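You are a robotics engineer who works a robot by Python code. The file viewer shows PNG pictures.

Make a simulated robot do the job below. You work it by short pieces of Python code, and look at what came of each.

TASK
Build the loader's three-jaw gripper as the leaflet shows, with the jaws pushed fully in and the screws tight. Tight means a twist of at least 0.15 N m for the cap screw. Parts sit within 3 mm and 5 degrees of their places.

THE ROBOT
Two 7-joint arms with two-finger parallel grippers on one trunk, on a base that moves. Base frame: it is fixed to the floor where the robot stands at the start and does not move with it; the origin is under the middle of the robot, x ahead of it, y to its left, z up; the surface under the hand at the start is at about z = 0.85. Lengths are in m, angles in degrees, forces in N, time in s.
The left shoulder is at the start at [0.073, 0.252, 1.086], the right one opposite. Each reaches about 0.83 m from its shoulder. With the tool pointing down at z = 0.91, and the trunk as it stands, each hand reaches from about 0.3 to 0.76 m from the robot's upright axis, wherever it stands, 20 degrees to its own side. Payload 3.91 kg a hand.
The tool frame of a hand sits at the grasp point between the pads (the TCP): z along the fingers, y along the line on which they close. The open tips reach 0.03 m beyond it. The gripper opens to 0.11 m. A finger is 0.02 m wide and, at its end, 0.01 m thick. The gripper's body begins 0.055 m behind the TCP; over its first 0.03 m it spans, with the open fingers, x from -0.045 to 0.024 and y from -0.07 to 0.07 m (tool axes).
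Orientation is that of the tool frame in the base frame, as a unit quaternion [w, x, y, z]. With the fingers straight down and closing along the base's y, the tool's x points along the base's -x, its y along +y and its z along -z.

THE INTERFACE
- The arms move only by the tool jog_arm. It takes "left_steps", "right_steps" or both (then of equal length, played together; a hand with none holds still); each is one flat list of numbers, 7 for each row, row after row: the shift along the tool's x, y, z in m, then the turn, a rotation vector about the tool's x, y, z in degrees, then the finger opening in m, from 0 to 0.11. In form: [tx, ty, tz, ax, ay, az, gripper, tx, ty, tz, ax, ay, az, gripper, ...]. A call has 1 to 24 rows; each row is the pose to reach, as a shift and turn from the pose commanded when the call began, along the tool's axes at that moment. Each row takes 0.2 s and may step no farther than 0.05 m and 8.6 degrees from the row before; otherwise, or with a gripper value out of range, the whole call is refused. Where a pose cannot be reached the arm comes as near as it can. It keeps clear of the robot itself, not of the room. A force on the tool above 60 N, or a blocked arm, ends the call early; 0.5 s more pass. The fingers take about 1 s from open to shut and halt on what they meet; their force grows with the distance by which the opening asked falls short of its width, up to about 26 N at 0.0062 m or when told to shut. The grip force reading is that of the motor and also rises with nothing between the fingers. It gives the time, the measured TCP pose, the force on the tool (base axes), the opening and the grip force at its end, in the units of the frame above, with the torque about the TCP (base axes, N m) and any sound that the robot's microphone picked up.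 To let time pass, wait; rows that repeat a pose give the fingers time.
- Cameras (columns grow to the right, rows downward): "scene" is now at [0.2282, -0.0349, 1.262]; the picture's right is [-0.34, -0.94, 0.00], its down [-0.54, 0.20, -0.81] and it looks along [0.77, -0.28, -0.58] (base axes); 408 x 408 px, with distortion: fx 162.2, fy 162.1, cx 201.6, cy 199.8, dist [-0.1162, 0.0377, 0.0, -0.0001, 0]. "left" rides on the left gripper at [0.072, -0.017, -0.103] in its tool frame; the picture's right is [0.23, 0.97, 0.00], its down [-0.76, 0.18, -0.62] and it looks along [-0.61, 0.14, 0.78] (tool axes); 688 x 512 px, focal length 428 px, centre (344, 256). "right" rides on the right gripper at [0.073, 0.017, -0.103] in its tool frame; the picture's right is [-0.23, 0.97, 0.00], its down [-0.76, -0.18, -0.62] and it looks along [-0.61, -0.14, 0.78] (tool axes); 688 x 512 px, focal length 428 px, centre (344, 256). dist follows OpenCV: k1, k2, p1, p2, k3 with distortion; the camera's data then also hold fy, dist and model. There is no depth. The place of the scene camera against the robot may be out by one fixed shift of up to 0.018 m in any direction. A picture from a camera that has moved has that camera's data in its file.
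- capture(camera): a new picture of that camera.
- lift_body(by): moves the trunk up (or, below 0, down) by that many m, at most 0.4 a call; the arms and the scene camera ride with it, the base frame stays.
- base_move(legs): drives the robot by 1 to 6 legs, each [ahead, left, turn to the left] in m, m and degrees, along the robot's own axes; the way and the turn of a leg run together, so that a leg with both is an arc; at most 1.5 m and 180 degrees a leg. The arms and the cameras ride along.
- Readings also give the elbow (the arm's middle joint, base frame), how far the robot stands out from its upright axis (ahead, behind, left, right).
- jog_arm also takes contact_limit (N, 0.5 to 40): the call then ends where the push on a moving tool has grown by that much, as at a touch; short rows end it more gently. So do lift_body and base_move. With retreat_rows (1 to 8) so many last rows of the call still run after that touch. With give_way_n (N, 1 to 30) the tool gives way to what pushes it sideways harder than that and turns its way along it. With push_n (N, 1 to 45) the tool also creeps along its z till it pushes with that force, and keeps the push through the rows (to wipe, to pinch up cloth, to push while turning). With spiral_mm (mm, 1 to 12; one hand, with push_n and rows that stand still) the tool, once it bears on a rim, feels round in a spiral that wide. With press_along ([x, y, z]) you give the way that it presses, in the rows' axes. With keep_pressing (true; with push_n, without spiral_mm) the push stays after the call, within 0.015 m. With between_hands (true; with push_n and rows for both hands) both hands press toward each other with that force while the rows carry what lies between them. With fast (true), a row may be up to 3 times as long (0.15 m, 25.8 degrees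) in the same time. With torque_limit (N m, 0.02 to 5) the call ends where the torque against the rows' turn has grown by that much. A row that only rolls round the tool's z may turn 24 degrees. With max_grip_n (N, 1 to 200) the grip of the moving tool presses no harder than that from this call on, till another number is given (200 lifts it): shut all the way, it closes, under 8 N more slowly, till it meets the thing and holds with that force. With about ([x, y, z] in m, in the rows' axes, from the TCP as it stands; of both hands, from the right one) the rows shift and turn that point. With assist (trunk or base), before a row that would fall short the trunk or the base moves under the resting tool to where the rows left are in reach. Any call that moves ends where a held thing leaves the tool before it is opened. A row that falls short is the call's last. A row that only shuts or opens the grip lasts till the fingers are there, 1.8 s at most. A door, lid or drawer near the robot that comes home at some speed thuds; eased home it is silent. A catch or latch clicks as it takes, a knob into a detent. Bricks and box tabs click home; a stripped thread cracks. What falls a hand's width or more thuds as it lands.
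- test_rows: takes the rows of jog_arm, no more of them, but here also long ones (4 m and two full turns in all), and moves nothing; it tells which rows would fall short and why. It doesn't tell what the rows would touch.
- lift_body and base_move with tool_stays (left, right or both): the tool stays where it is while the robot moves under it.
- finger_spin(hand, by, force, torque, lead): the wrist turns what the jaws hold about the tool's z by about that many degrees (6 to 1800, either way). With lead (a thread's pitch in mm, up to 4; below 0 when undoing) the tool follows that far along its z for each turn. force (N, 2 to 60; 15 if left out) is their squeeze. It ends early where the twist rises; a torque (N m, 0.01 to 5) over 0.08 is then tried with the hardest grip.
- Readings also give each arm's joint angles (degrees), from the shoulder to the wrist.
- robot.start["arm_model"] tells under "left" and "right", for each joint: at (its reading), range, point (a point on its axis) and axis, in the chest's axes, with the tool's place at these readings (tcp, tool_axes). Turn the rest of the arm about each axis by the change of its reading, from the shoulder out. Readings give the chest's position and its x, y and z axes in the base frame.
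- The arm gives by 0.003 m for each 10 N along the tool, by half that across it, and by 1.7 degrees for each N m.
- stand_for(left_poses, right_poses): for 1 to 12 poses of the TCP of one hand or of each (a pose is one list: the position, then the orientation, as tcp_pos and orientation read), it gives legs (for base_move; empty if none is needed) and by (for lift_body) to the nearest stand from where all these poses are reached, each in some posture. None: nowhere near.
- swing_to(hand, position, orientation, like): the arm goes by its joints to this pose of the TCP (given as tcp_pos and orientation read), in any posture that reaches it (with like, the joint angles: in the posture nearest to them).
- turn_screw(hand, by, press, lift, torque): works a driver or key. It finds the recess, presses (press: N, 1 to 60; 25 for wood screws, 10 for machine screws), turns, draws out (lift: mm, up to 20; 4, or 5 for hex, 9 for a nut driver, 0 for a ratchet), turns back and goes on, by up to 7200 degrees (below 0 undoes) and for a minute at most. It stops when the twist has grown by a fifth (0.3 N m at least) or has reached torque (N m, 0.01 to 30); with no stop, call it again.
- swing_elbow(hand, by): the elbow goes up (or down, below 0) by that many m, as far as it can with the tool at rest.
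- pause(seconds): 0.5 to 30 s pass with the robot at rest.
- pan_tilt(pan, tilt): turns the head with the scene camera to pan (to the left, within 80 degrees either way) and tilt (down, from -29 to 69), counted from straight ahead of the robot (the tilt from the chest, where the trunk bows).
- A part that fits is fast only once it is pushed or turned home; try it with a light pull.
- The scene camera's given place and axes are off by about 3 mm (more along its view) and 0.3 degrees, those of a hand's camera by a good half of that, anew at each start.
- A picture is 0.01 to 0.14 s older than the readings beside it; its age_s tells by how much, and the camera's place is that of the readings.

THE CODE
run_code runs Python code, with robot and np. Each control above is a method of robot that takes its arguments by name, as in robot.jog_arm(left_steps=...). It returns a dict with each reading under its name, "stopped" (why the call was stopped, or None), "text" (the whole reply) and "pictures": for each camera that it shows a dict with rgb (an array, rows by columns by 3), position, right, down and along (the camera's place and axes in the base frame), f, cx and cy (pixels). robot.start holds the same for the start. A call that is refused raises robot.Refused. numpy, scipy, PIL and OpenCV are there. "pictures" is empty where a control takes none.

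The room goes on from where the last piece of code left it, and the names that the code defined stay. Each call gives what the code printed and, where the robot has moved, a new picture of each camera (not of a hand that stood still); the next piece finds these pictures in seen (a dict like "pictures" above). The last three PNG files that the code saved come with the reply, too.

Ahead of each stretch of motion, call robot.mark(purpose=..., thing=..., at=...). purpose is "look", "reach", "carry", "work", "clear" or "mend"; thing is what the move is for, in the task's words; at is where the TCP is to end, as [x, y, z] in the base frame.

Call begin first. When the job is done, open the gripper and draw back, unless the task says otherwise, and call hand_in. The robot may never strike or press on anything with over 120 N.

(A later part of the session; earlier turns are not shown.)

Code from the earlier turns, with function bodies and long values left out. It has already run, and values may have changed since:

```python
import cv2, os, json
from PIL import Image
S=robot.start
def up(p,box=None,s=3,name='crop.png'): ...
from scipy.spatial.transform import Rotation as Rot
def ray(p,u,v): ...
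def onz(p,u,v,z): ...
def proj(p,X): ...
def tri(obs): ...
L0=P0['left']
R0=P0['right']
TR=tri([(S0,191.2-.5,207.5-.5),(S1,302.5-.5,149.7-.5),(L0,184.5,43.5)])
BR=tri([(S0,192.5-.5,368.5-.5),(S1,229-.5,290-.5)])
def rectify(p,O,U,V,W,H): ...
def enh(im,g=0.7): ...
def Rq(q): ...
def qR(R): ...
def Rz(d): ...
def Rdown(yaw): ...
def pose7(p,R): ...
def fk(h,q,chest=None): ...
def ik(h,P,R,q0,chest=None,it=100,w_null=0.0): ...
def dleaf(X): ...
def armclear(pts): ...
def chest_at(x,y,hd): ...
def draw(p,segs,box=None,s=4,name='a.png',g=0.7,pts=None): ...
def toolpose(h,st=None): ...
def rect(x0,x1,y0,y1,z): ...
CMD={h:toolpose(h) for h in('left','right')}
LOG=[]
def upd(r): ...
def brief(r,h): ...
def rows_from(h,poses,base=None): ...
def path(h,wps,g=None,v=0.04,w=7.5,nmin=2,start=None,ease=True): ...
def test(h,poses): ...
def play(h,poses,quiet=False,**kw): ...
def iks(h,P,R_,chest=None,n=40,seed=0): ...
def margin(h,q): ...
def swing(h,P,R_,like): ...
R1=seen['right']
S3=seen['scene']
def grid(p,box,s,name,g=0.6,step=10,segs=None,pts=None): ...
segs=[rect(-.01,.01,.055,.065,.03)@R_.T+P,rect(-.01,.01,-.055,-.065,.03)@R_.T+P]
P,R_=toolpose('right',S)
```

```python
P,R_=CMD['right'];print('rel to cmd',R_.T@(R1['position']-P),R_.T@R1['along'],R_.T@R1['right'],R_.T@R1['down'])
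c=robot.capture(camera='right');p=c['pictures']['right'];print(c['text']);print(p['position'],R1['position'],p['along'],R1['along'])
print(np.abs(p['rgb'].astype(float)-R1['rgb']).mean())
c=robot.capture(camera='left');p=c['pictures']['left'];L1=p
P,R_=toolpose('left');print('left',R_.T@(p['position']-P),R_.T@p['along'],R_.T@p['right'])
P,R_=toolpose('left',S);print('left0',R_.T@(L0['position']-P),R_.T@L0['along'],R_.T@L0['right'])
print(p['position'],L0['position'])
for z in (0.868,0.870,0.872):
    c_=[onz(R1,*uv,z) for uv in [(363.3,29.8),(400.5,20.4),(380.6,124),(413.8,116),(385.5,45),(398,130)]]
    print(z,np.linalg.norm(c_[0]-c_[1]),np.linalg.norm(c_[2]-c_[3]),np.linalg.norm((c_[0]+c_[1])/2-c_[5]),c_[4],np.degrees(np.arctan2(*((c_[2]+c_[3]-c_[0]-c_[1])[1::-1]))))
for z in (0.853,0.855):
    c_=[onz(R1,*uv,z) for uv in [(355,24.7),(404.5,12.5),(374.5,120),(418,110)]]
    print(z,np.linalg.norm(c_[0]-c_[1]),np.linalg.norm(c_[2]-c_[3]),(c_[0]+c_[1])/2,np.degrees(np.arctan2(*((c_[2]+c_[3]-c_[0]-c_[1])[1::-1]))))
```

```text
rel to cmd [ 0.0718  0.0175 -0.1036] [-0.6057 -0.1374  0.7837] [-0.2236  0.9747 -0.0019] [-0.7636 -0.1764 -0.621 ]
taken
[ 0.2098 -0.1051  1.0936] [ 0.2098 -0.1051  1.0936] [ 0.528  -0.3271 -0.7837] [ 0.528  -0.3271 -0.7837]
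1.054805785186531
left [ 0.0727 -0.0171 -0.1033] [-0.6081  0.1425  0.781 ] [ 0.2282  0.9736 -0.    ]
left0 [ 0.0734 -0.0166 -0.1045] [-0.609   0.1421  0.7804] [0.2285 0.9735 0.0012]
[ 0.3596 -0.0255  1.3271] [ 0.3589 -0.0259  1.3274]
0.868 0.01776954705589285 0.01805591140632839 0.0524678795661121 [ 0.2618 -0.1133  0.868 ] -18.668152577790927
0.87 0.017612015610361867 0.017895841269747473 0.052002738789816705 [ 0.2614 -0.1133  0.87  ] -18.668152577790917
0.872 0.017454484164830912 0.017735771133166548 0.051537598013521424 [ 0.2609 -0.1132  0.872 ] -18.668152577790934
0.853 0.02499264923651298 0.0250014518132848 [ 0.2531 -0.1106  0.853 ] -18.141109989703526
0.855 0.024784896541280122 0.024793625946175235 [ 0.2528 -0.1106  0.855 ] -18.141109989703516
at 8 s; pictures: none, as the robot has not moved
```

```python
from scipy.optimize import least_squares
from scipy.ndimage import map_coordinates, gaussian_filter
def camR(p): return np.array([p['right'],p['down'],p['along']],float).T
def ortho(R): u,_,vt=np.linalg.svd(R);return u@vt
def withpose(p,pos,R):
    q=dict(p);q['position']=np.array(pos);q['right'],q['down'],q['along']=R[:,0],R[:,1],R[:,2];return q
def adj(p,d):
    R=ortho(camR(p));return withpose(p,p['position']+R@np.array(d[:3])*1e-3,R@Rot.from_rotvec(np.radians(d[3:6])).as_matrix())
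def limg(p):
    if '_l' not in p: p['_l']=gaussian_filter((p['rgb'].astype(np.float32)/255),(0.5,0.5,0))
    return p['_l']
def seg(A,B,n=10,m=0.08):
    s=np.linspace(m,1-m,n)[:,None];A=np.array(A,float);B=np.array(B,float);return A+s*(B-A)
def find_edges(p,X,k=3.0,thr=0.008):
    """X: polyline samples. returns measured uv, normals, ok"""
    uv=np.atleast_2d(proj(p,X));t=np.gradient(uv,axis=0);t/=np.linalg.norm(t,axis=1)[:,None]+1e-12
    n=np.stack([-t[:,1],t[:,0]],1);s=np.arange(-k-1,k+1.01,0.25);im=limg(p)
    prof=0
    for o in(-1,0,1):
        G=uv[:,None,:]+s[None,:,None]*n[:,None,:]+o*t[:,None,:]
        prof=prof+np.stack([map_coordinates(im[...,c],[G[...,1],G[...,0]],order=1,mode='nearest') for c in range(3)],-1)/3
    g=np.linalg.norm(prof[:,4:]-prof[:,:-4],axis=2);sm=s[2:-2]
    g=gaussian_filter(g,(0,1.0));i=g.argmax(1);ok=(i>0)&(i<g.shape[1]-1)&(g.max(1)>thr)
    ic=np.clip(i,1,g.shape[1]-2);r_=np.arange(len(i));a,b,c=g[r_,ic-1],g[r_,ic],g[r_,ic+1]
    off=sm[ic]+0.25*np.clip(0.5*(a-c)/(a-2*b+c-1e-12),-1,1)
    H,W_=im.shape[:2];ok&=(uv[:,0]>2)&(uv[:,0]<W_-3)&(uv[:,1]>2)&(uv[:,1]<H-3)
    return uv+off[:,None]*n,n,ok
def efit(model,x0,prior=None,ks=(4,2.5,1.5),sig=0.35,extra=None,verbose=True):
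    """model(x)-> list of (picture, X samples). prior: (mean, sigma)."""
    x=np.array(x0,float)
    for k in ks:
        obs=[find_edges(p,X,k) for p,X in model(x)]
        def res(x):
            out=[(((np.atleast_2d(proj(p,X))-m)*n).sum(1)*ok)/sig for (p,X),(m,n,ok) in zip(model(x),obs)]
            out=[np.sign(o)*np.sqrt(2*np.log1p(o*o/2)) for o in out]
            if prior is not None: out.append((x-prior[0])/prior[1])
            if extra is not None: out.append(np.ravel(extra(x)))
            return np.concatenate(out)
        sol=least_squares(res,x,diff_step=None,x_scale='jac');x=sol.x
    cov=np.linalg.pinv(sol.jac.T@sol.jac)
    if verbose:
        print('edge res:',' '.join('%.1f/%d'%(np.mean((((np.atleast_2d(proj(p,X))-m)*n).sum(1))[ok]) if ok.any() else 0,ok.sum()) for (p,X),(m,n,ok) in zip(model(x),obs)))
    return x,np.sqrt(np.diag(cov))
def nominal_cam(h,p):
    sg=1 if h=='right' else -1
    al=np.array([-0.6077,-0.1423*sg,0.7813]);ri=np.array([-0.2281*sg,0.9736,0]);R=ortho(np.array([ri,np.cross(al,ri),al]).T)
    return withpose(p,[0.0726,0.0171*sg,-0.1035],R)
def pad_edges(gap,hw=0.01,zt=0.03,zs=0.0):
    E=[]
    for sy in(-1,1):
        y=sy*gap/2
        E+=[seg([-hw,y,zt],[hw,y,zt],12),seg([-hw,y,zt],[-hw,y,zs+0.005],12),seg([hw,y,zt],[hw,y,zs-0.015],14)]
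    return E
MOUNT={}
for h,p,gap in(('right',R1,0.1099),('left',L1,0.1102)):
    pn=nominal_cam(h,p);limg(pn)
    f=lambda x:[(adj(pn,x[:6]),X) for X in pad_edges(gap+x[7]*1e-3,0.01+x[6]*1e-3)]
    x,sd=efit(f,np.zeros(8),prior=(np.zeros(8),np.array([1.5,1.5,2,.2,.2,.2,0.5,0.3])),ks=(6,3,1.5));print(h,x,sd)
    MOUNT[h]=x
    grid(adj(pn,x[:6]),(80,90,620,380),2.5,h+'.png',segs=[X for _,X in f(x)],step=50)
```

```text
edge res: 0.1/12 0.0/0 0.3/1 0.0/12 0.0/12 0.0/14
right [ 1.1785 -0.4185  1.4585 -0.0083  0.0163  0.3503 -0.3969  0.0604] [0.4152 0.3497 0.4092 0.1468 0.1558 0.0767 0.0682 0.2933]
edge res: -0.3/5 0.0/0 0.2/7 0.2/12 -0.0/12 0.0/14
left [-0.277  -0.4894  0.503  -0.1599  0.0439  0.107  -0.0797  0.0225] [0.4159 0.3391 0.4118 0.1357 0.1472 0.0833 0.05   0.2933]
at 8 s; pictures: right.png, left.png
```

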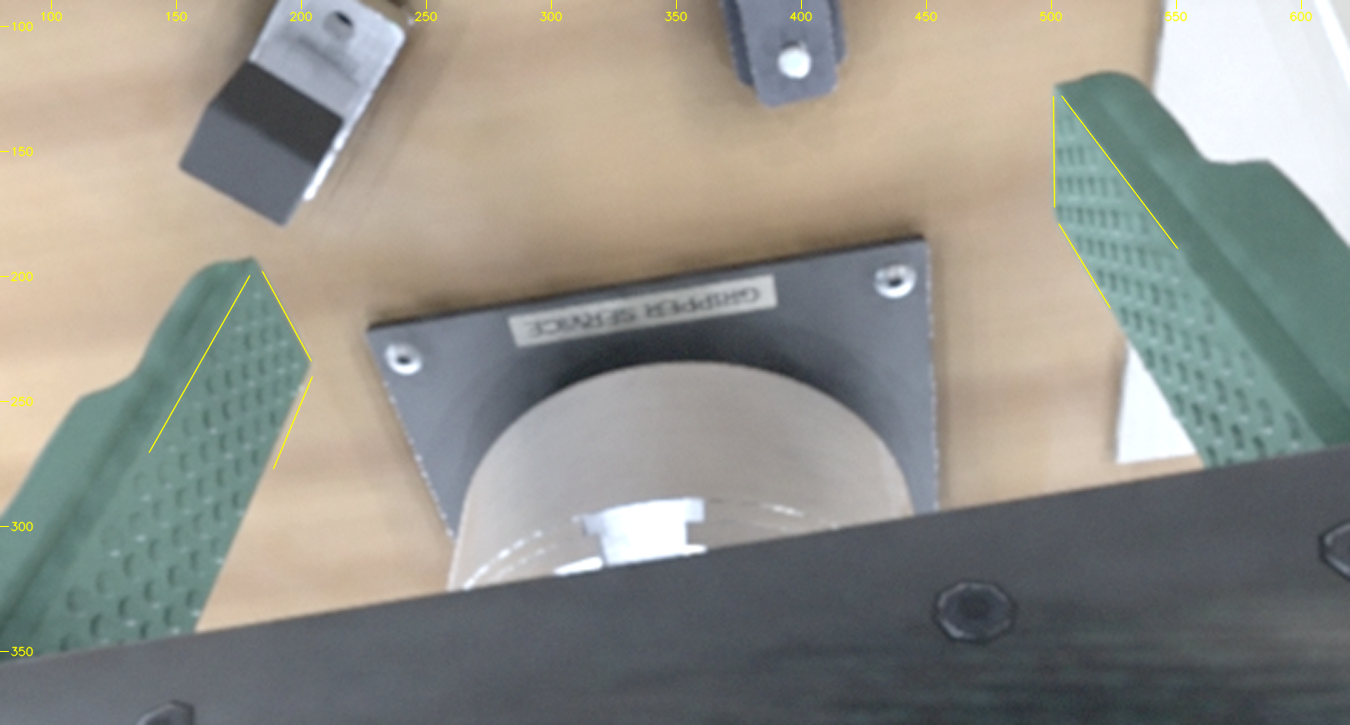

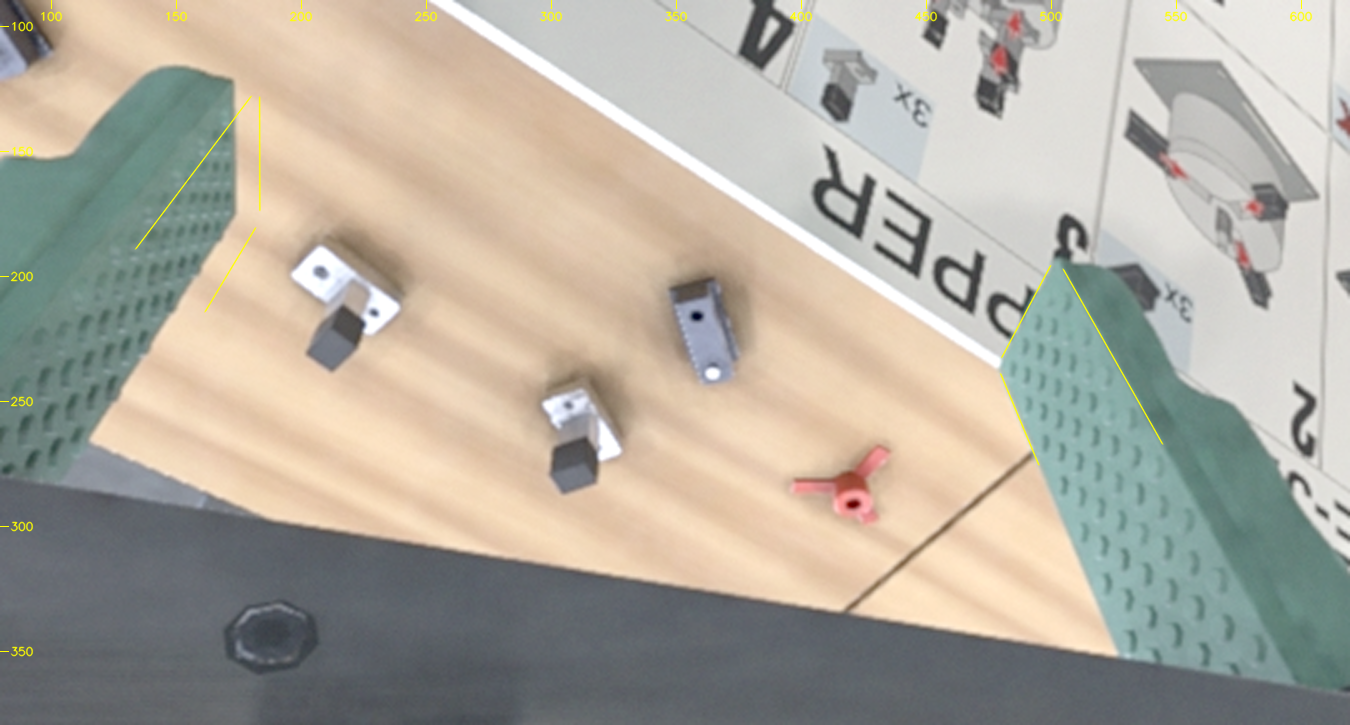

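```python
corn={'right':[((0.01,1),(501,123.3)),((-0.01,1),(501,175.5)),((0.01,-1),(181,192.3)),((-0.01,-1),(203.8,234.7))],
      'left':[((0.01,-1),(173,121)),((-0.01,-1),(174,174)),((0.01,1),(501,194)),((-0.01,1),(480,235))]}
for h,p,gap in(('right',R1,0.1099),('left',L1,0.1102)):
    pn=nominal_cam(h,p);limg(pn)
    s0=least_squares(lambda x:np.r_[np.ravel([proj(adj(pn,x),[a,b*gap/2,0.03])-uv for (a,b),uv in corn[h]]),x/np.array([3,3,3,.3,.3,.3])],np.zeros(6));print(s0.x,s0.fun[:8])
    f=lambda x:[(adj(pn,x[:6]),X) for X in pad_edges(gap+x[7]*1e-3,0.01+x[6]*1e-3)]
    x,sd=efit(f,np.r_[s0.x,0,0],prior=(np.zeros(8),np.array([3,3,3,.5,.5,.5,0.5,2])),ks=(3,2,1.5));print(h,x,sd)
    MOUNT[h]=x
    grid(adj(pn,x[:6]),(80,90,620,380),2.5,h+'.png',segs=[X for _,X in f(x)],step=50)
```

```text
[ 1.3576 -0.2793  1.7989 -0.0969  0.1135 -0.0122] [-0.3608 -1.4036 -0.1563  1.5837 -0.3219 -1.1704  1.0125  1.1939]
edge res: 0.0/12 -0.0/12 -0.0/14 -0.1/12 0.0/12 0.0/14
right [ 1.9652  0.6443  0.742   0.1481 -0.0916 -0.0995 -0.4368  0.9666] [0.305  0.4526 1.9361 0.1297 0.107  0.0437 0.1266 1.4297]
[ 1.4911 -0.7588  4.8192 -0.1226 -0.0167 -0.1373] [ 0.545  -1.4472  0.3241  2.0885  1.1437 -2.4465 -2.1955  2.0535]
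edge res: 0.0/12 -0.1/12 0.0/12 0.1/12 -0.1/12 0.1/14
left [ 0.9146 -0.3698  2.471  -0.1709  0.1653 -0.0019 -0.2481  1.834 ] [0.3228 0.4467 1.9113 0.1316 0.1132 0.0424 0.1287 1.4428]
at 8 s; pictures: right.png, left.png
```

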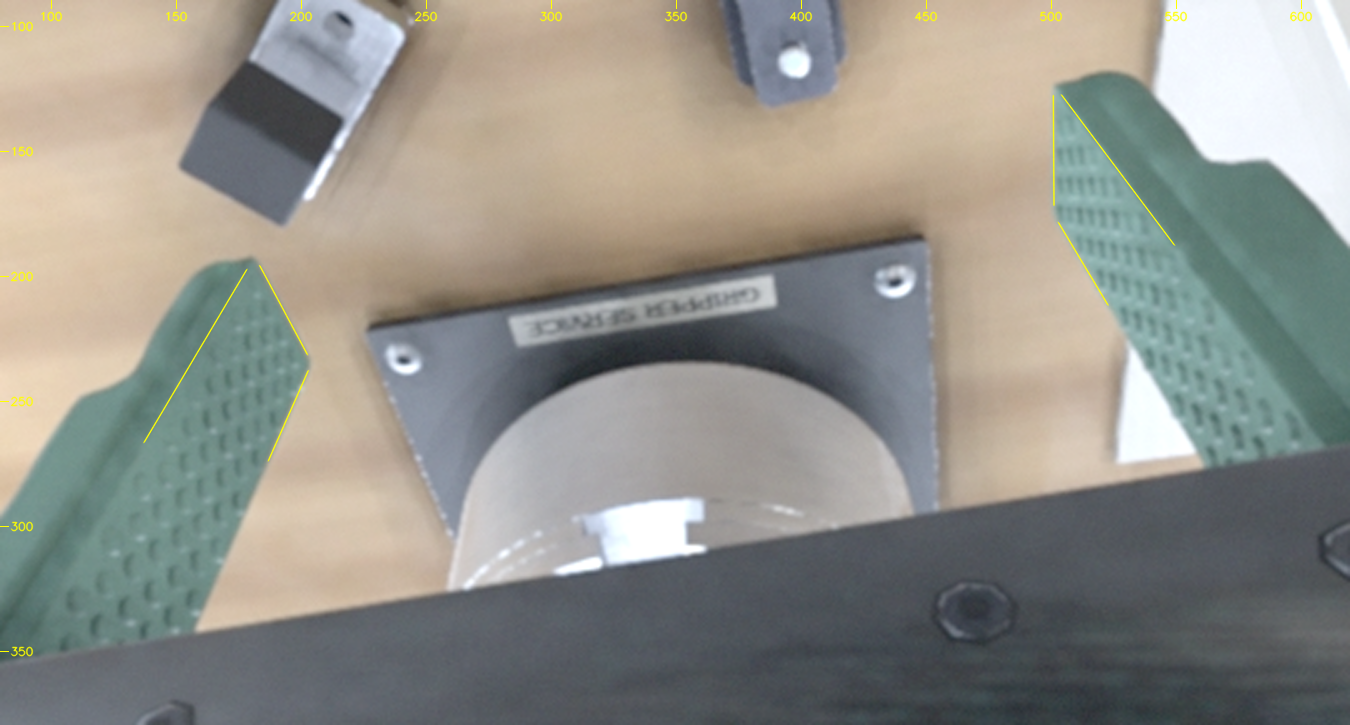

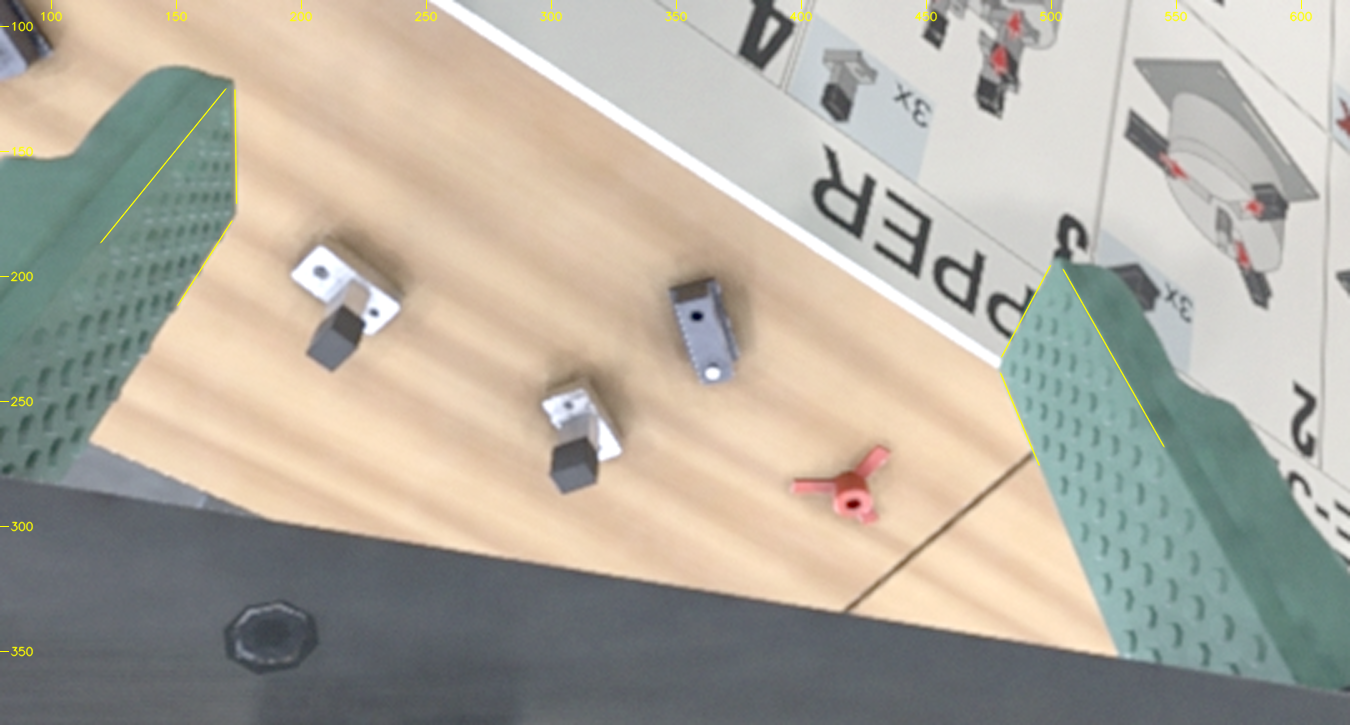

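```python
def corr(h,p):
    limg(p);return adj(p,MOUNT[h][:6])
def circ(c,r,a0,a1,n=20):
    a=np.radians(np.linspace(a0,a1,n));return np.stack([c[0]+r*np.cos(a),c[1]+r*np.sin(a),np.full(n,c[2])],1)
def T(X,x,y,yaw,z=0): return np.atleast_2d(X)@Rz(yaw).T+[x,y,z]
r0,r1,l0,l1=corr('right',R0),corr('right',R1),corr('left',L0),corr('left',L1)
NR=tri([(r0,490.3,34.6),(r1,241,233.5)]);NL=tri([(r0,631.3,57.6),(r1,437.5,201.8)]);print(NR,NL)
FR=onz(r0,446.3,170.5,NR[0][2]);FL=onz(l0,165,29,NR[0][2]);print(FR,FL,(FR+NL[0])/2,(FL+NR[0])/2)
# body frame: +x = away from robot; near slot along -x
names='cx cy yaw R ztop zfl zlip zpl w1 w2 r0 hp'.split()
B0=np.array([402,-215,-21.3,62,936,922,929,854,9,13,14,75.])
def body_edges(b):
    cx,cy,yaw,R,zt,zf,zl,zp,w1,w2,ri,hp=b
    E={};x1=np.sqrt(R*R-w1*w1);x2=np.sqrt(R*R-w2*w2)
    for k,a in(('N',180),('L',60),('R',-60)):
        for sg,nm in((1,'p'),(-1,'m')):
            E[k+'top'+nm]=T(seg([ri,sg*w1,zt],[x1,sg*w1,zt],14),0,0,a)
            E[k+'lip'+nm]=T(seg([ri,sg*w1,zl],[x1,sg*w1,zl],14),0,0,a)
            E[k+'v1'+nm]=T(seg([x1,sg*w1,zl],[x1,sg*w1,zt],5,.2),0,0,a)
            E[k+'v2'+nm]=T(seg([x2,sg*w2,zf],[x2,sg*w2,zl],5,.2),0,0,a)
            E[k+'u'+nm]=T(seg([x1,sg*w1,zl],[x2,sg*w2,zl],3,.3),0,0,a)
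        E[k+'end']=T(seg([ri,-w1,zt],[ri,w1,zt],8,.15),0,0,a)
        E[k+'floor']=circ([0,0,zf],R,a-9,a+9,10)
    E['pN']=seg([-hp,-hp,zp],[-hp,hp,zp],20);E['pR']=seg([-hp,-hp,zp],[hp,-hp,zp],20);E['pL']=seg([-hp,hp,zp],[hp,hp,zp],20);E['pF']=seg([hp,-hp,zp],[hp,hp,zp],20)
    E={k:T(v,cx,cy,yaw)*1e-3 for k,v in E.items()}
    E['rim']=lambda a0,a1,n=16:T(circ([0,0,zt],R,a0,a1,n),cx,cy,yaw)*1e-3
    E['base']=lambda a0,a1,n=16:T(circ([0,0,zp],R,a0,a1,n),cx,cy,yaw)*1e-3
    return E
def show_body(p,b,box,s,name,extra=[]):
    E=body_edges(b);grid(p,box,s,name,segs=[v for k,v in E.items() if not callable(v)]+[E['rim'](0,360,90),E['base'](0,360,90)]+extra)
show_body(r0,B0,(430,10,670,235),4.5,'a.png');show_body(r1,B0,(220,170,470,335),5,'b.png')
```

```text
(array([ 0.3168, -0.2528,  0.8547]), [array([0.3, 0.9]), array([-0.8, -0.9])]) (array([ 0.365 , -0.1289,  0.854 ]), [array([0.4, 0.8]), array([-0.9, -0.8])])
[ 0.4392 -0.3014  0.8547] [ 0.4878 -0.1755  0.8547] [ 0.4021 -0.2151  0.8543] [ 0.4023 -0.2142  0.8547]
at 8 s; pictures: a.png, b.png
```

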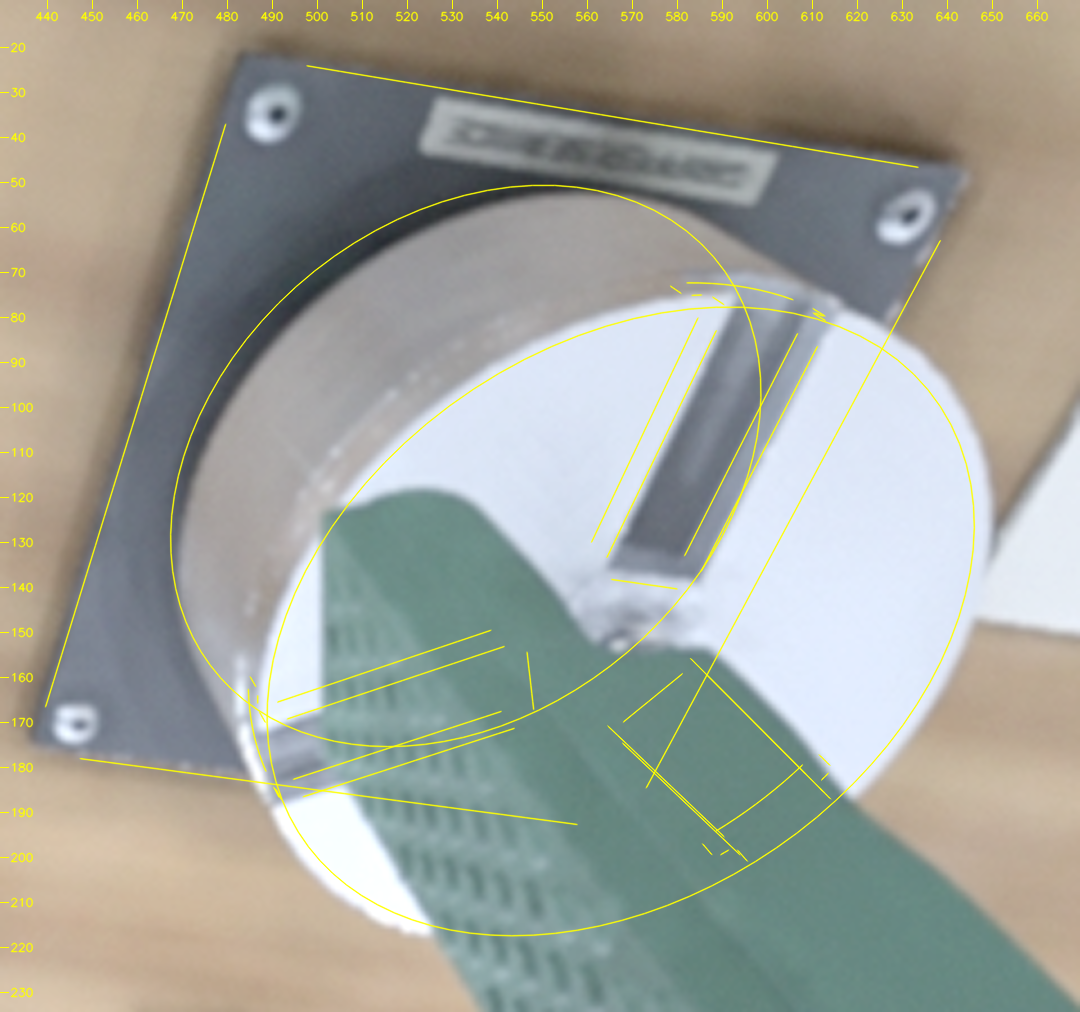

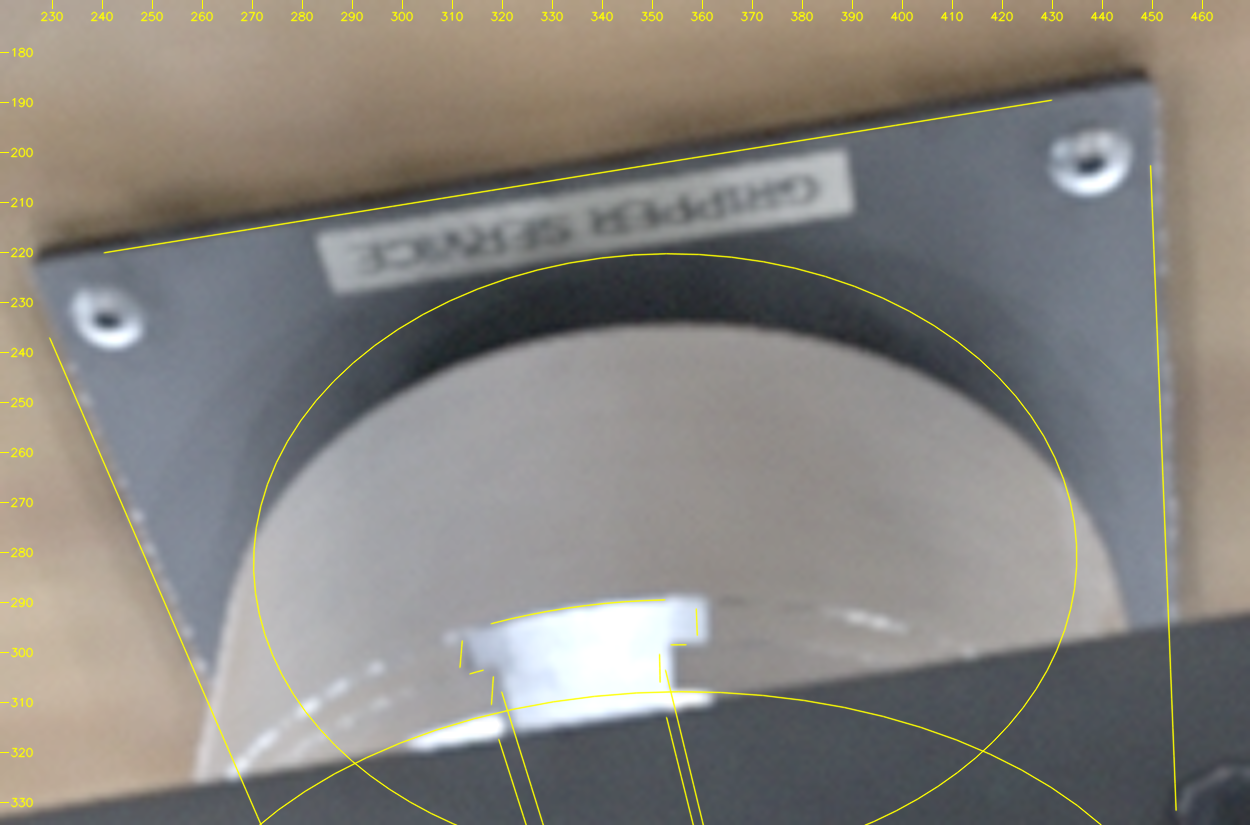

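```python
def m1(x):
    b=x[:12];E=body_edges(b);a0=adj(r0,x[13:19]);a1=adj(r1,x[19:25])
    base=lambda a,c:T(circ([0,0,x[12]],b[3],a,c,20),b[0],b[1],b[2])*1e-3
    out=[(a0,E[k]) for k in('Ntopp','Ntopm','Nend','pR')]+[(a0,E['rim'](195,255)),(a0,E['rim'](95,168)),(a0,E['rim'](-48,-30)),(a0,base(190,280))]
    out+=[(a0,E['Rtopp'][-3:]),(a0,E['Rtopm'][-3:])]
    out+=[(a1,E[k]) for k in('Nfloor','Nv1p','Nv1m','Nv2m','Num')]+[(a1,E['pR'][:10]),(a1,E['pL'][:10]),(a1,base(120,240)),(a1,E['rim'](189.5,197,5)),(a1,E['rim'](164,170,4))]
    return out
def ex1(x):
    b=x[:12];a0=adj(r0,x[13:19]);a1=adj(r1,x[19:25]);hs,zs=x[25:27]
    X=T(np.array([[-hs,-hs,zs],[-hs,hs,zs],[hs,-hs,zs]]),*b[:3])*1e-3
    return np.r_[np.ravel(proj(a0,X)-[[490.9,34.8],[631.8,57.5],[446.8,170.3]]),np.ravel(proj(a1,X[:2])-[[241,233.5],[437.5,201.8]])]/0.3
x0=np.r_[402,-214,-21.3,63,938,923,930,856,9,13,14.5,76,868,np.zeros(12),66.5,855]
sg=np.r_[np.ones(13)*10,np.tile([.7,.7,.7,.15,.15,.15],2),5,5]
x,sd=efit(m1,x0,prior=(x0,sg),extra=ex1,ks=(4,2.5,1.5))
print(dict(zip(names,np.round(x,2).tolist())),x[12:]);print(sd)
B1=x[:12].copy()
show_body(adj(r0,x[13:19]),B1,(430,10,670,235),4.5,'a.png');show_body(adj(r1,x[19:25]),B1,(290,270,390,330),10,'b.png')
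```

```text
edge res: -0.1/14 -0.1/14 0.0/8 -0.1/10 -0.0/15 0.1/16 -0.1/16 -0.0/20 -0.1/3 0.1/3 -0.0/10 0.6/5 0.1/5 0.0/5 -0.0/3 0.5/7 0.3/9 0.0/20 0.8/2 0.7/3
{'cx': 403.86, 'cy': -213.77, 'yaw': -21.4, 'R': 64.5, 'ztop': 937.24, 'zfl': 923.43, 'zlip': 930.04, 'zpl': 853.55, 'w1': 8.8, 'w2': 12.76, 'r0': 15.98, 'hp': 75.38} [872.3801   0.3368   0.292   -0.3668  -0.1678   0.0828   0.1275  -0.3262  -0.212    0.4324  -0.0139   0.2269   0.1381  66.3752 854.7547]
[0.9285 0.6817 0.1154 0.2266 1.0498 1.0842 1.0653 1.3786 0.0528 0.1106 0.1351 0.29   1.3171 0.649  0.6144 0.6056 0.0805 0.0933 0.0945 0.6338 0.6298
 0.5838 0.1264 0.0807 0.0961 0.2471 1.369 ]
at 8 s; pictures: a.png, b.png
```

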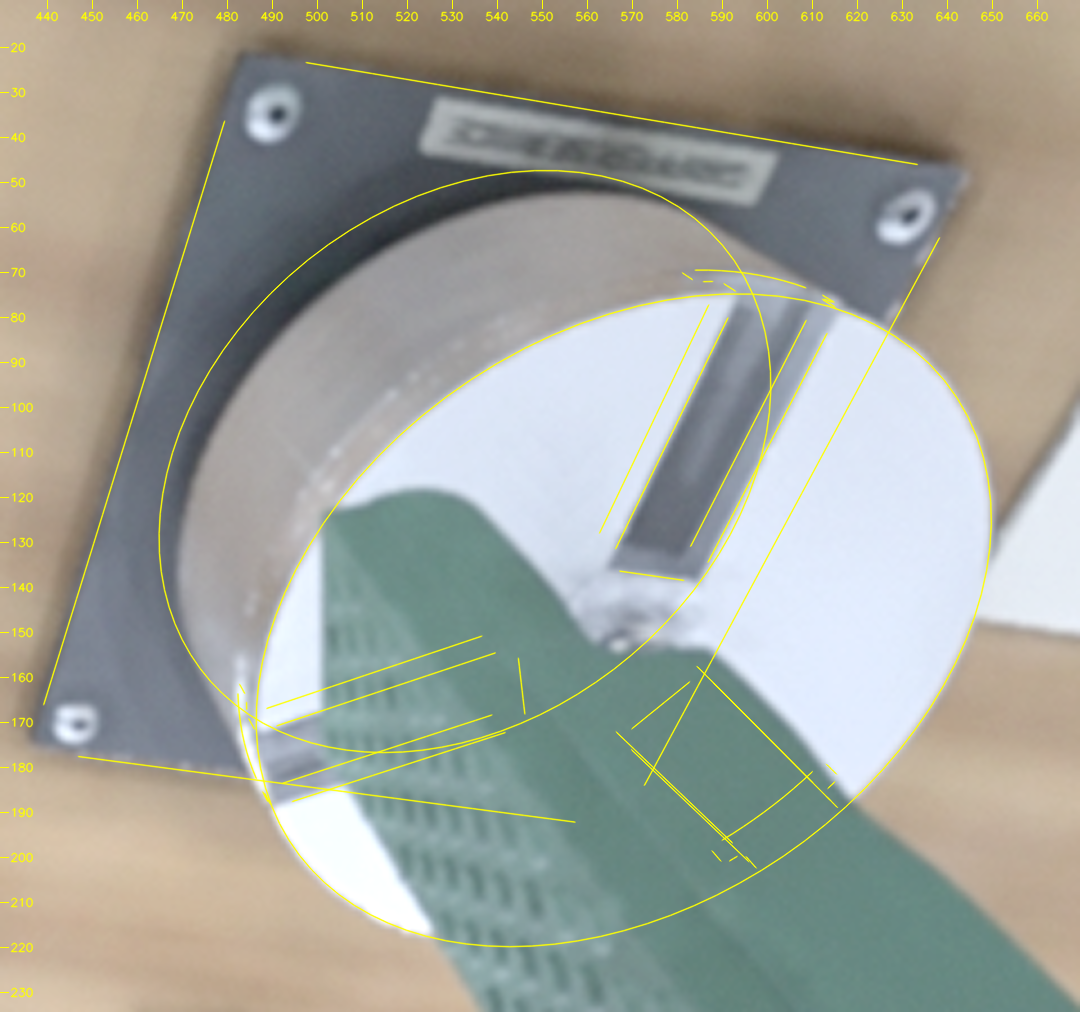

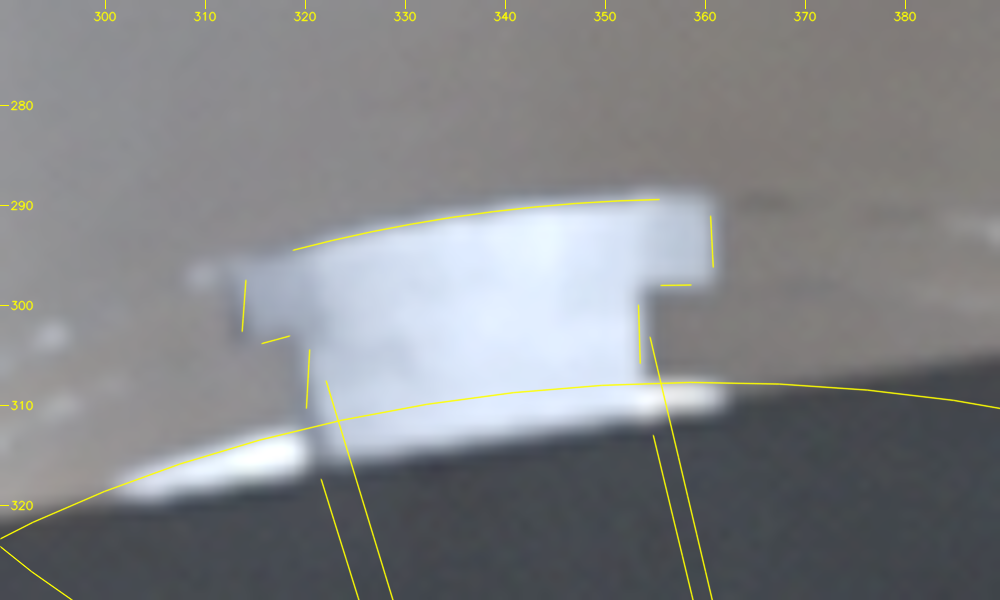

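```python
JD=np.array([52,8.6,12.3,6,18,8,43,23.5,3.2,3.0])  # L, wtop, wfl, hfl, H, xhole, xpin, zpin, rhole, rpin
def jaw_edges(d):
    L,w,wf,hf,H,xh,xp,zp,rh,rp=d;E={}
    for sg,nm in((1,'p'),(-1,'m')):
        E['top'+nm]=seg([0,sg*w,H],[L-3,sg*w,H],16)
        E['fl'+nm]=seg([0,sg*wf,hf],[L-3,sg*wf,hf],16)
        E['bot'+nm]=seg([0,sg*wf,0],[L-3,sg*wf,0],16)
        E['tv'+nm]=seg([0,sg*w,hf],[0,sg*w,H],6,.15)
        E['tf'+nm]=seg([0,sg*w,hf],[0,sg*wf,hf],3,.3)
        E['fv'+nm]=seg([0,sg*wf,0],[0,sg*wf,hf],3,.3)
    E['tail']=seg([0,-w,H],[0,w,H],10);E['tailb']=seg([0,-wf,0],[0,wf,0],12);E['nose']=seg([L,-w+2,H],[L,w-2,H],8,.15)
    E['hole']=circ([xh,0,H],rh,0,345,20);E['pin']=circ([xp,0,zp],rp,0,345,20)
    return E
def place(E,pose):  # pose: x,y,z (mm), yaw, [pitch, roll]
    R=Rz(pose[3])
    if len(pose)>4: R=R@Rot.from_euler('yx',pose[4:6],degrees=True).as_matrix()
    return {k:(v@R.T+np.array(pose[:3]))*1e-3 for k,v in E.items()}
t_=onz(r1,382,25,0.868)*1e3
def mj(x):
    E=place(jaw_edges(x[4:]),x[:4]);return [(r1,E[k]) for k in('topp','topm','flp','flm','tail','nose','hole','pin')]
x0=np.r_[t_[0],t_[1],850,-18.5,JD]
x,sd=efit(mj,x0,prior=(x0,np.r_[5,5,.01,3,2,1,1,.3,1,2,2,1,1,1]),ks=(3,2,1.5));print(x,sd)
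JN=x[:4].copy();JD=x[4:].copy()
grid(r1,(330,0,450,145),7,'a.png',segs=list(place(jaw_edges(JD),JN).values()))
def u(az): return np.array([np.cos(np.radians(az)),np.sin(np.radians(az)),0])
G=JN[:3]*1e-3+0.008*u(JN[3]);G[2]=0.850+0.0075+0.03
print('grasp',G)
Rg=Rdown(JN[3])
print('gripper corner to leaflet',dleaf(np.array([[a,0.07,z] for a in(-.045,.024) for z in(-.055,-.085,-.1)])@Rg.T+G))
pa=path('right',[(G+[0,0,0.035],Rg)],g=0.036,v=0.02,nmin=5);test('right',pa+[(G,Rg,0.036)])
```

```text
edge res: -0.1/15 -0.1/16 -0.1/16 -0.0/16 0.0/10 -0.0/8 0.0/18 0.0/20
[ 254.2229 -109.7172  850.      -18.0467   52.6634    8.95     12.1065    5.9944   17.8703    9.0867   41.8699   23.7143    3.9381    3.0275] [0.1621 0.0542 0.01   0.1011 0.2117 0.0471 0.0444 0.2957 0.8232 0.0812 0.3811 0.9102 0.0448 0.0529]
grasp [ 0.2618 -0.1122  0.8875]
gripper corner to leaflet [0.0128 0.0194 0.0257 0.0597 0.0748 0.0825]
test: every row is in reach
at 8 s; pictures: scene, a.png
```

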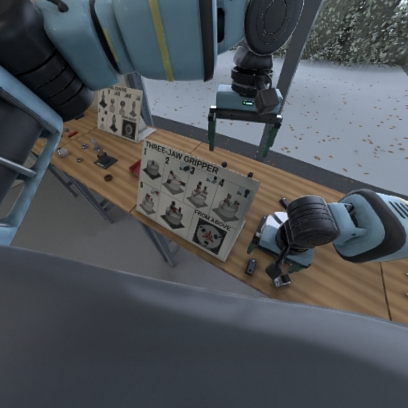

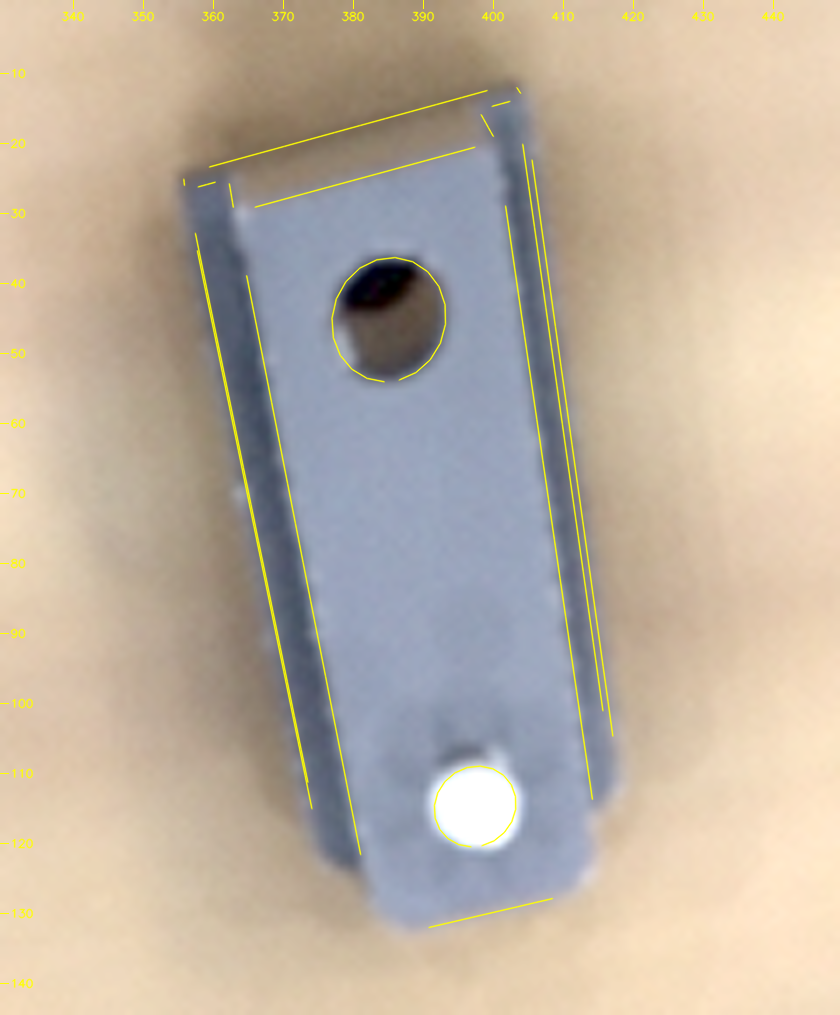

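```python
A_=u(-21.4);B_=u(68.6)
for uv in[(554,2),(545,85),(527,273)]:
    X=onz(r1,*uv,0.853);print(X,X@A_,X@B_)
print('TR',TR[0]@A_,TR[0]@B_,'BR',BR[0]@A_,BR[0]@B_)
C_=np.array([[a,0.07,-.055] for a in(-.045,.024)])@Rg.T+G;print(C_@A_,C_@B_)
r=play('right',pa)
R2=seen['right'] if False else r['pictures'].get('right');print(r['pictures'].keys())
```

```text
[ 0.2927 -0.0339  0.853 ] 0.28491657308797913 0.07521081895566177
[ 0.3297 -0.0487  0.853 ] 0.3247086135402107 0.07496484243194673
[ 0.4575 -0.0978  0.853 ] 0.46162521805808304 0.07585300355314818
TR 0.424243963427573 0.0721152965796449 BR 0.26785208076228345 0.07051854792032994
[0.3255 0.2567] [0.0636 0.0596]
t=9.6 right P=[ 0.2622 -0.1116  0.9226] yaw=-18.3 tilt=0.2 F=[0.5, -0.5, -0.2] T=[0.0, 0.0, 0.0] gap=0.0364 gf=0.0 q=[74.5, 35.2, -95.9, 130.0, 62.7, -87.7, 114.6] elb=[0.2688, -0.4187, 1.1377] stopped=None ["right joints allow a turn about the tool's z of: [70.0, -310.0]"]
dict_keys([])
at 10 s; pictures: scene, right
```

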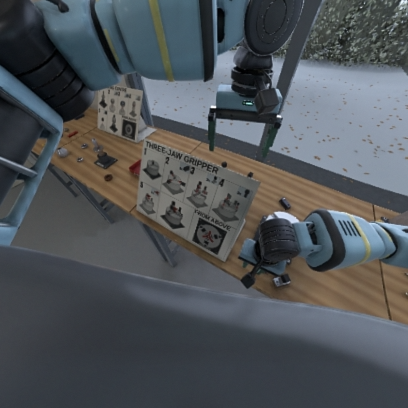

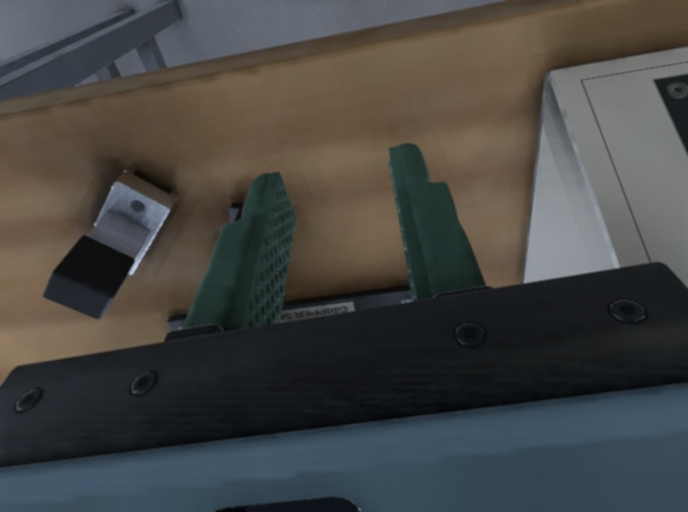

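```python
R2=seen['right'];S4=seen['scene'];r2=corr('right',R2)
print({a:b for a,b in R2.items() if a not in('rgb','_l')})
E=body_edges(B1)
grid(r2,(0,0,688,380),2,'a.png',segs=list(place(jaw_edges(JD),JN).values())+[E['pN']],step=50)
grid(S4,(215,230,320,310),10,'b.png')
grid(S3,(215,230,320,310),10,'c.png')
print(r['text'])
```

```text
{'position': array([ 0.1994, -0.0732,  1.0258]), 'right': array([0.5203, 0.854 , 0.    ]), 'down': array([ 0.6678, -0.4069,  0.6234]), 'along': array([ 0.5323, -0.3243, -0.782 ]), 'f': 427.7, 'cx': 344.0, 'cy': 256.0, 'age_s': 0.04}
t: 9.6
left_tcp_pos: [0.4323, -0.0083, 1.2237]
left_orientation: [-0.001, 0.0, 1.0, 0.0]
left_wrist_force: [-0.2, -0.1, 0.6]
left_wrist_torque: [0.0, 0.0, 0.03]
left_finger_gap: 0.1102
left_finger_force: 0.0
left_joint angles: [118.1, 9.2, -89.8, 81.9, 109.2, -96.0, 73.8]
left_elbow: [0.3203, 0.2757, 1.3716]
right_tcp_pos: [0.2622, -0.1116, 0.9226]
right_orientation: [-0.001, 0.159, 0.987, 0.001]
right_wrist_force: [0.5, -0.5, -0.2]
right_wrist_torque: [0.0, 0.0, 0.0]
right_finger_gap: 0.0364
right_finger_force: 0.0
right_joint angles: [74.5, 35.2, -95.9, 130.0, 62.7, -87.7, 114.6]
right_elbow: [0.2688, -0.4187, 1.1377]
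right joints allow a turn about the tool's z of: [70.0, -310.0]
trunk travel left (down, up): [-0.51, 0.004]
robot x, y, heading: [0.0003, 0.0027, 0.1]
stands out: [0.478, 0.28, 0.336, 0.484]
chest position: [-0.0132, -0.0003, 1.2593]
chest axes: [[0.9901, 0.0, -0.1403], [0.0, 1.0, 0.0], [0.1403, 0.0, 0.9901]]
head pan, tilt: [10.0, 52.2]
at 10 s; pictures: a.png, b.png, c.png
```

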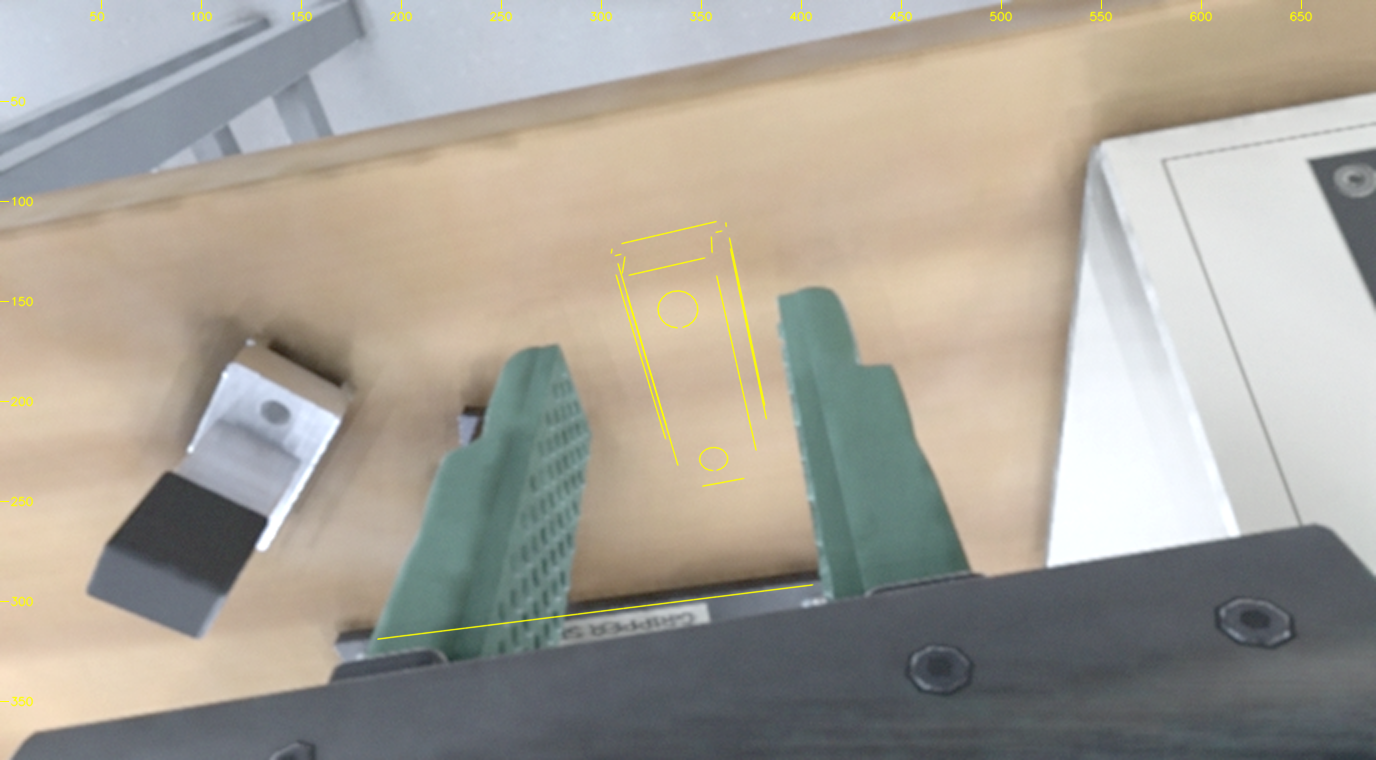

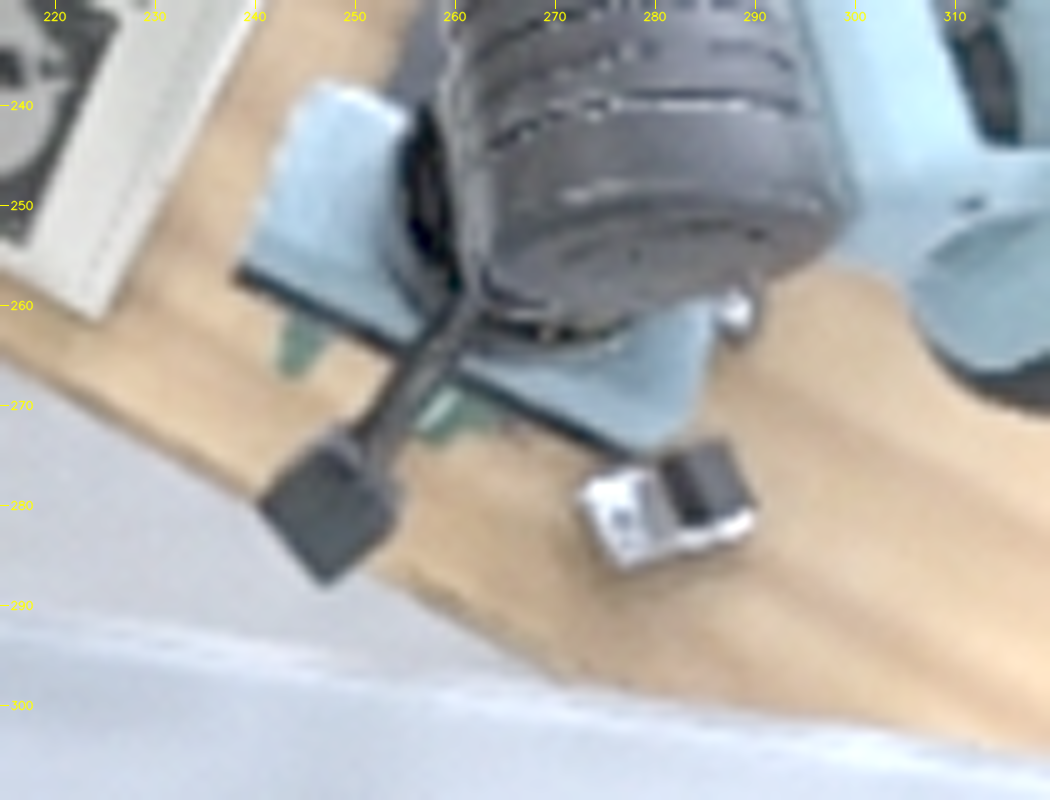

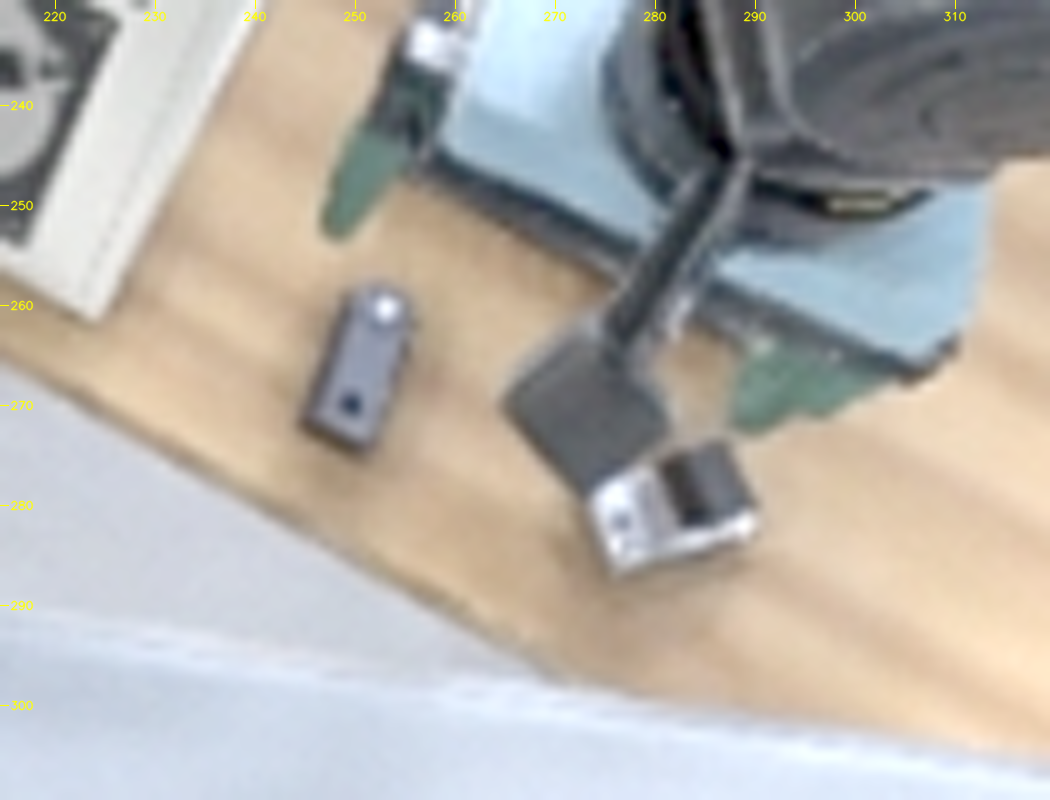

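```python
c=robot.capture(camera='right');R2b=c['pictures']['right']
print(np.abs(R2b['rgb'].astype(float)-R2['rgb']).mean())
grid(R2b,(200,170,310,320),7,'a.png')
for uv,z in[((229,204),0.85),((229,208),0.856),((231,222),0.856)]: print(onz(r2,*uv,z))
# other parts still where they were?
print('fN hole',tri([(r1,215,99.7),(r2,137,205.3)]))
print('fN pad corner',tri([(r1,151,156.3),(r2,43,295)]),tri([(r1,192.7,180.3),(r2,99.5,318.5)]))
c=robot.capture(camera='left');print(np.abs(c['pictures']['left']['rgb'].astype(float)-L1['rgb']).mean())
up(c['pictures']['left'],None,1.5,'b.png')
```

```text
2.5057884038880816
[ 0.2644 -0.1753  0.85  ]
[ 0.2639 -0.1732  0.856 ]
[ 0.2704 -0.1776  0.856 ]
fN hole (array([ 0.239 , -0.2018,  0.8644]), [array([-0.6, -0.5]), array([0.8, 0.5])])
fN pad corner (array([ 0.2373, -0.2249,  0.9104]), [array([-0.6, -0.4]), array([0.8, 0.4])]) (array([ 0.2566, -0.2175,  0.9103]), [array([-0.4, -0.3]), array([0.6, 0.3])])
6.408816315406977
at 10 s; pictures: a.png, b.png
```

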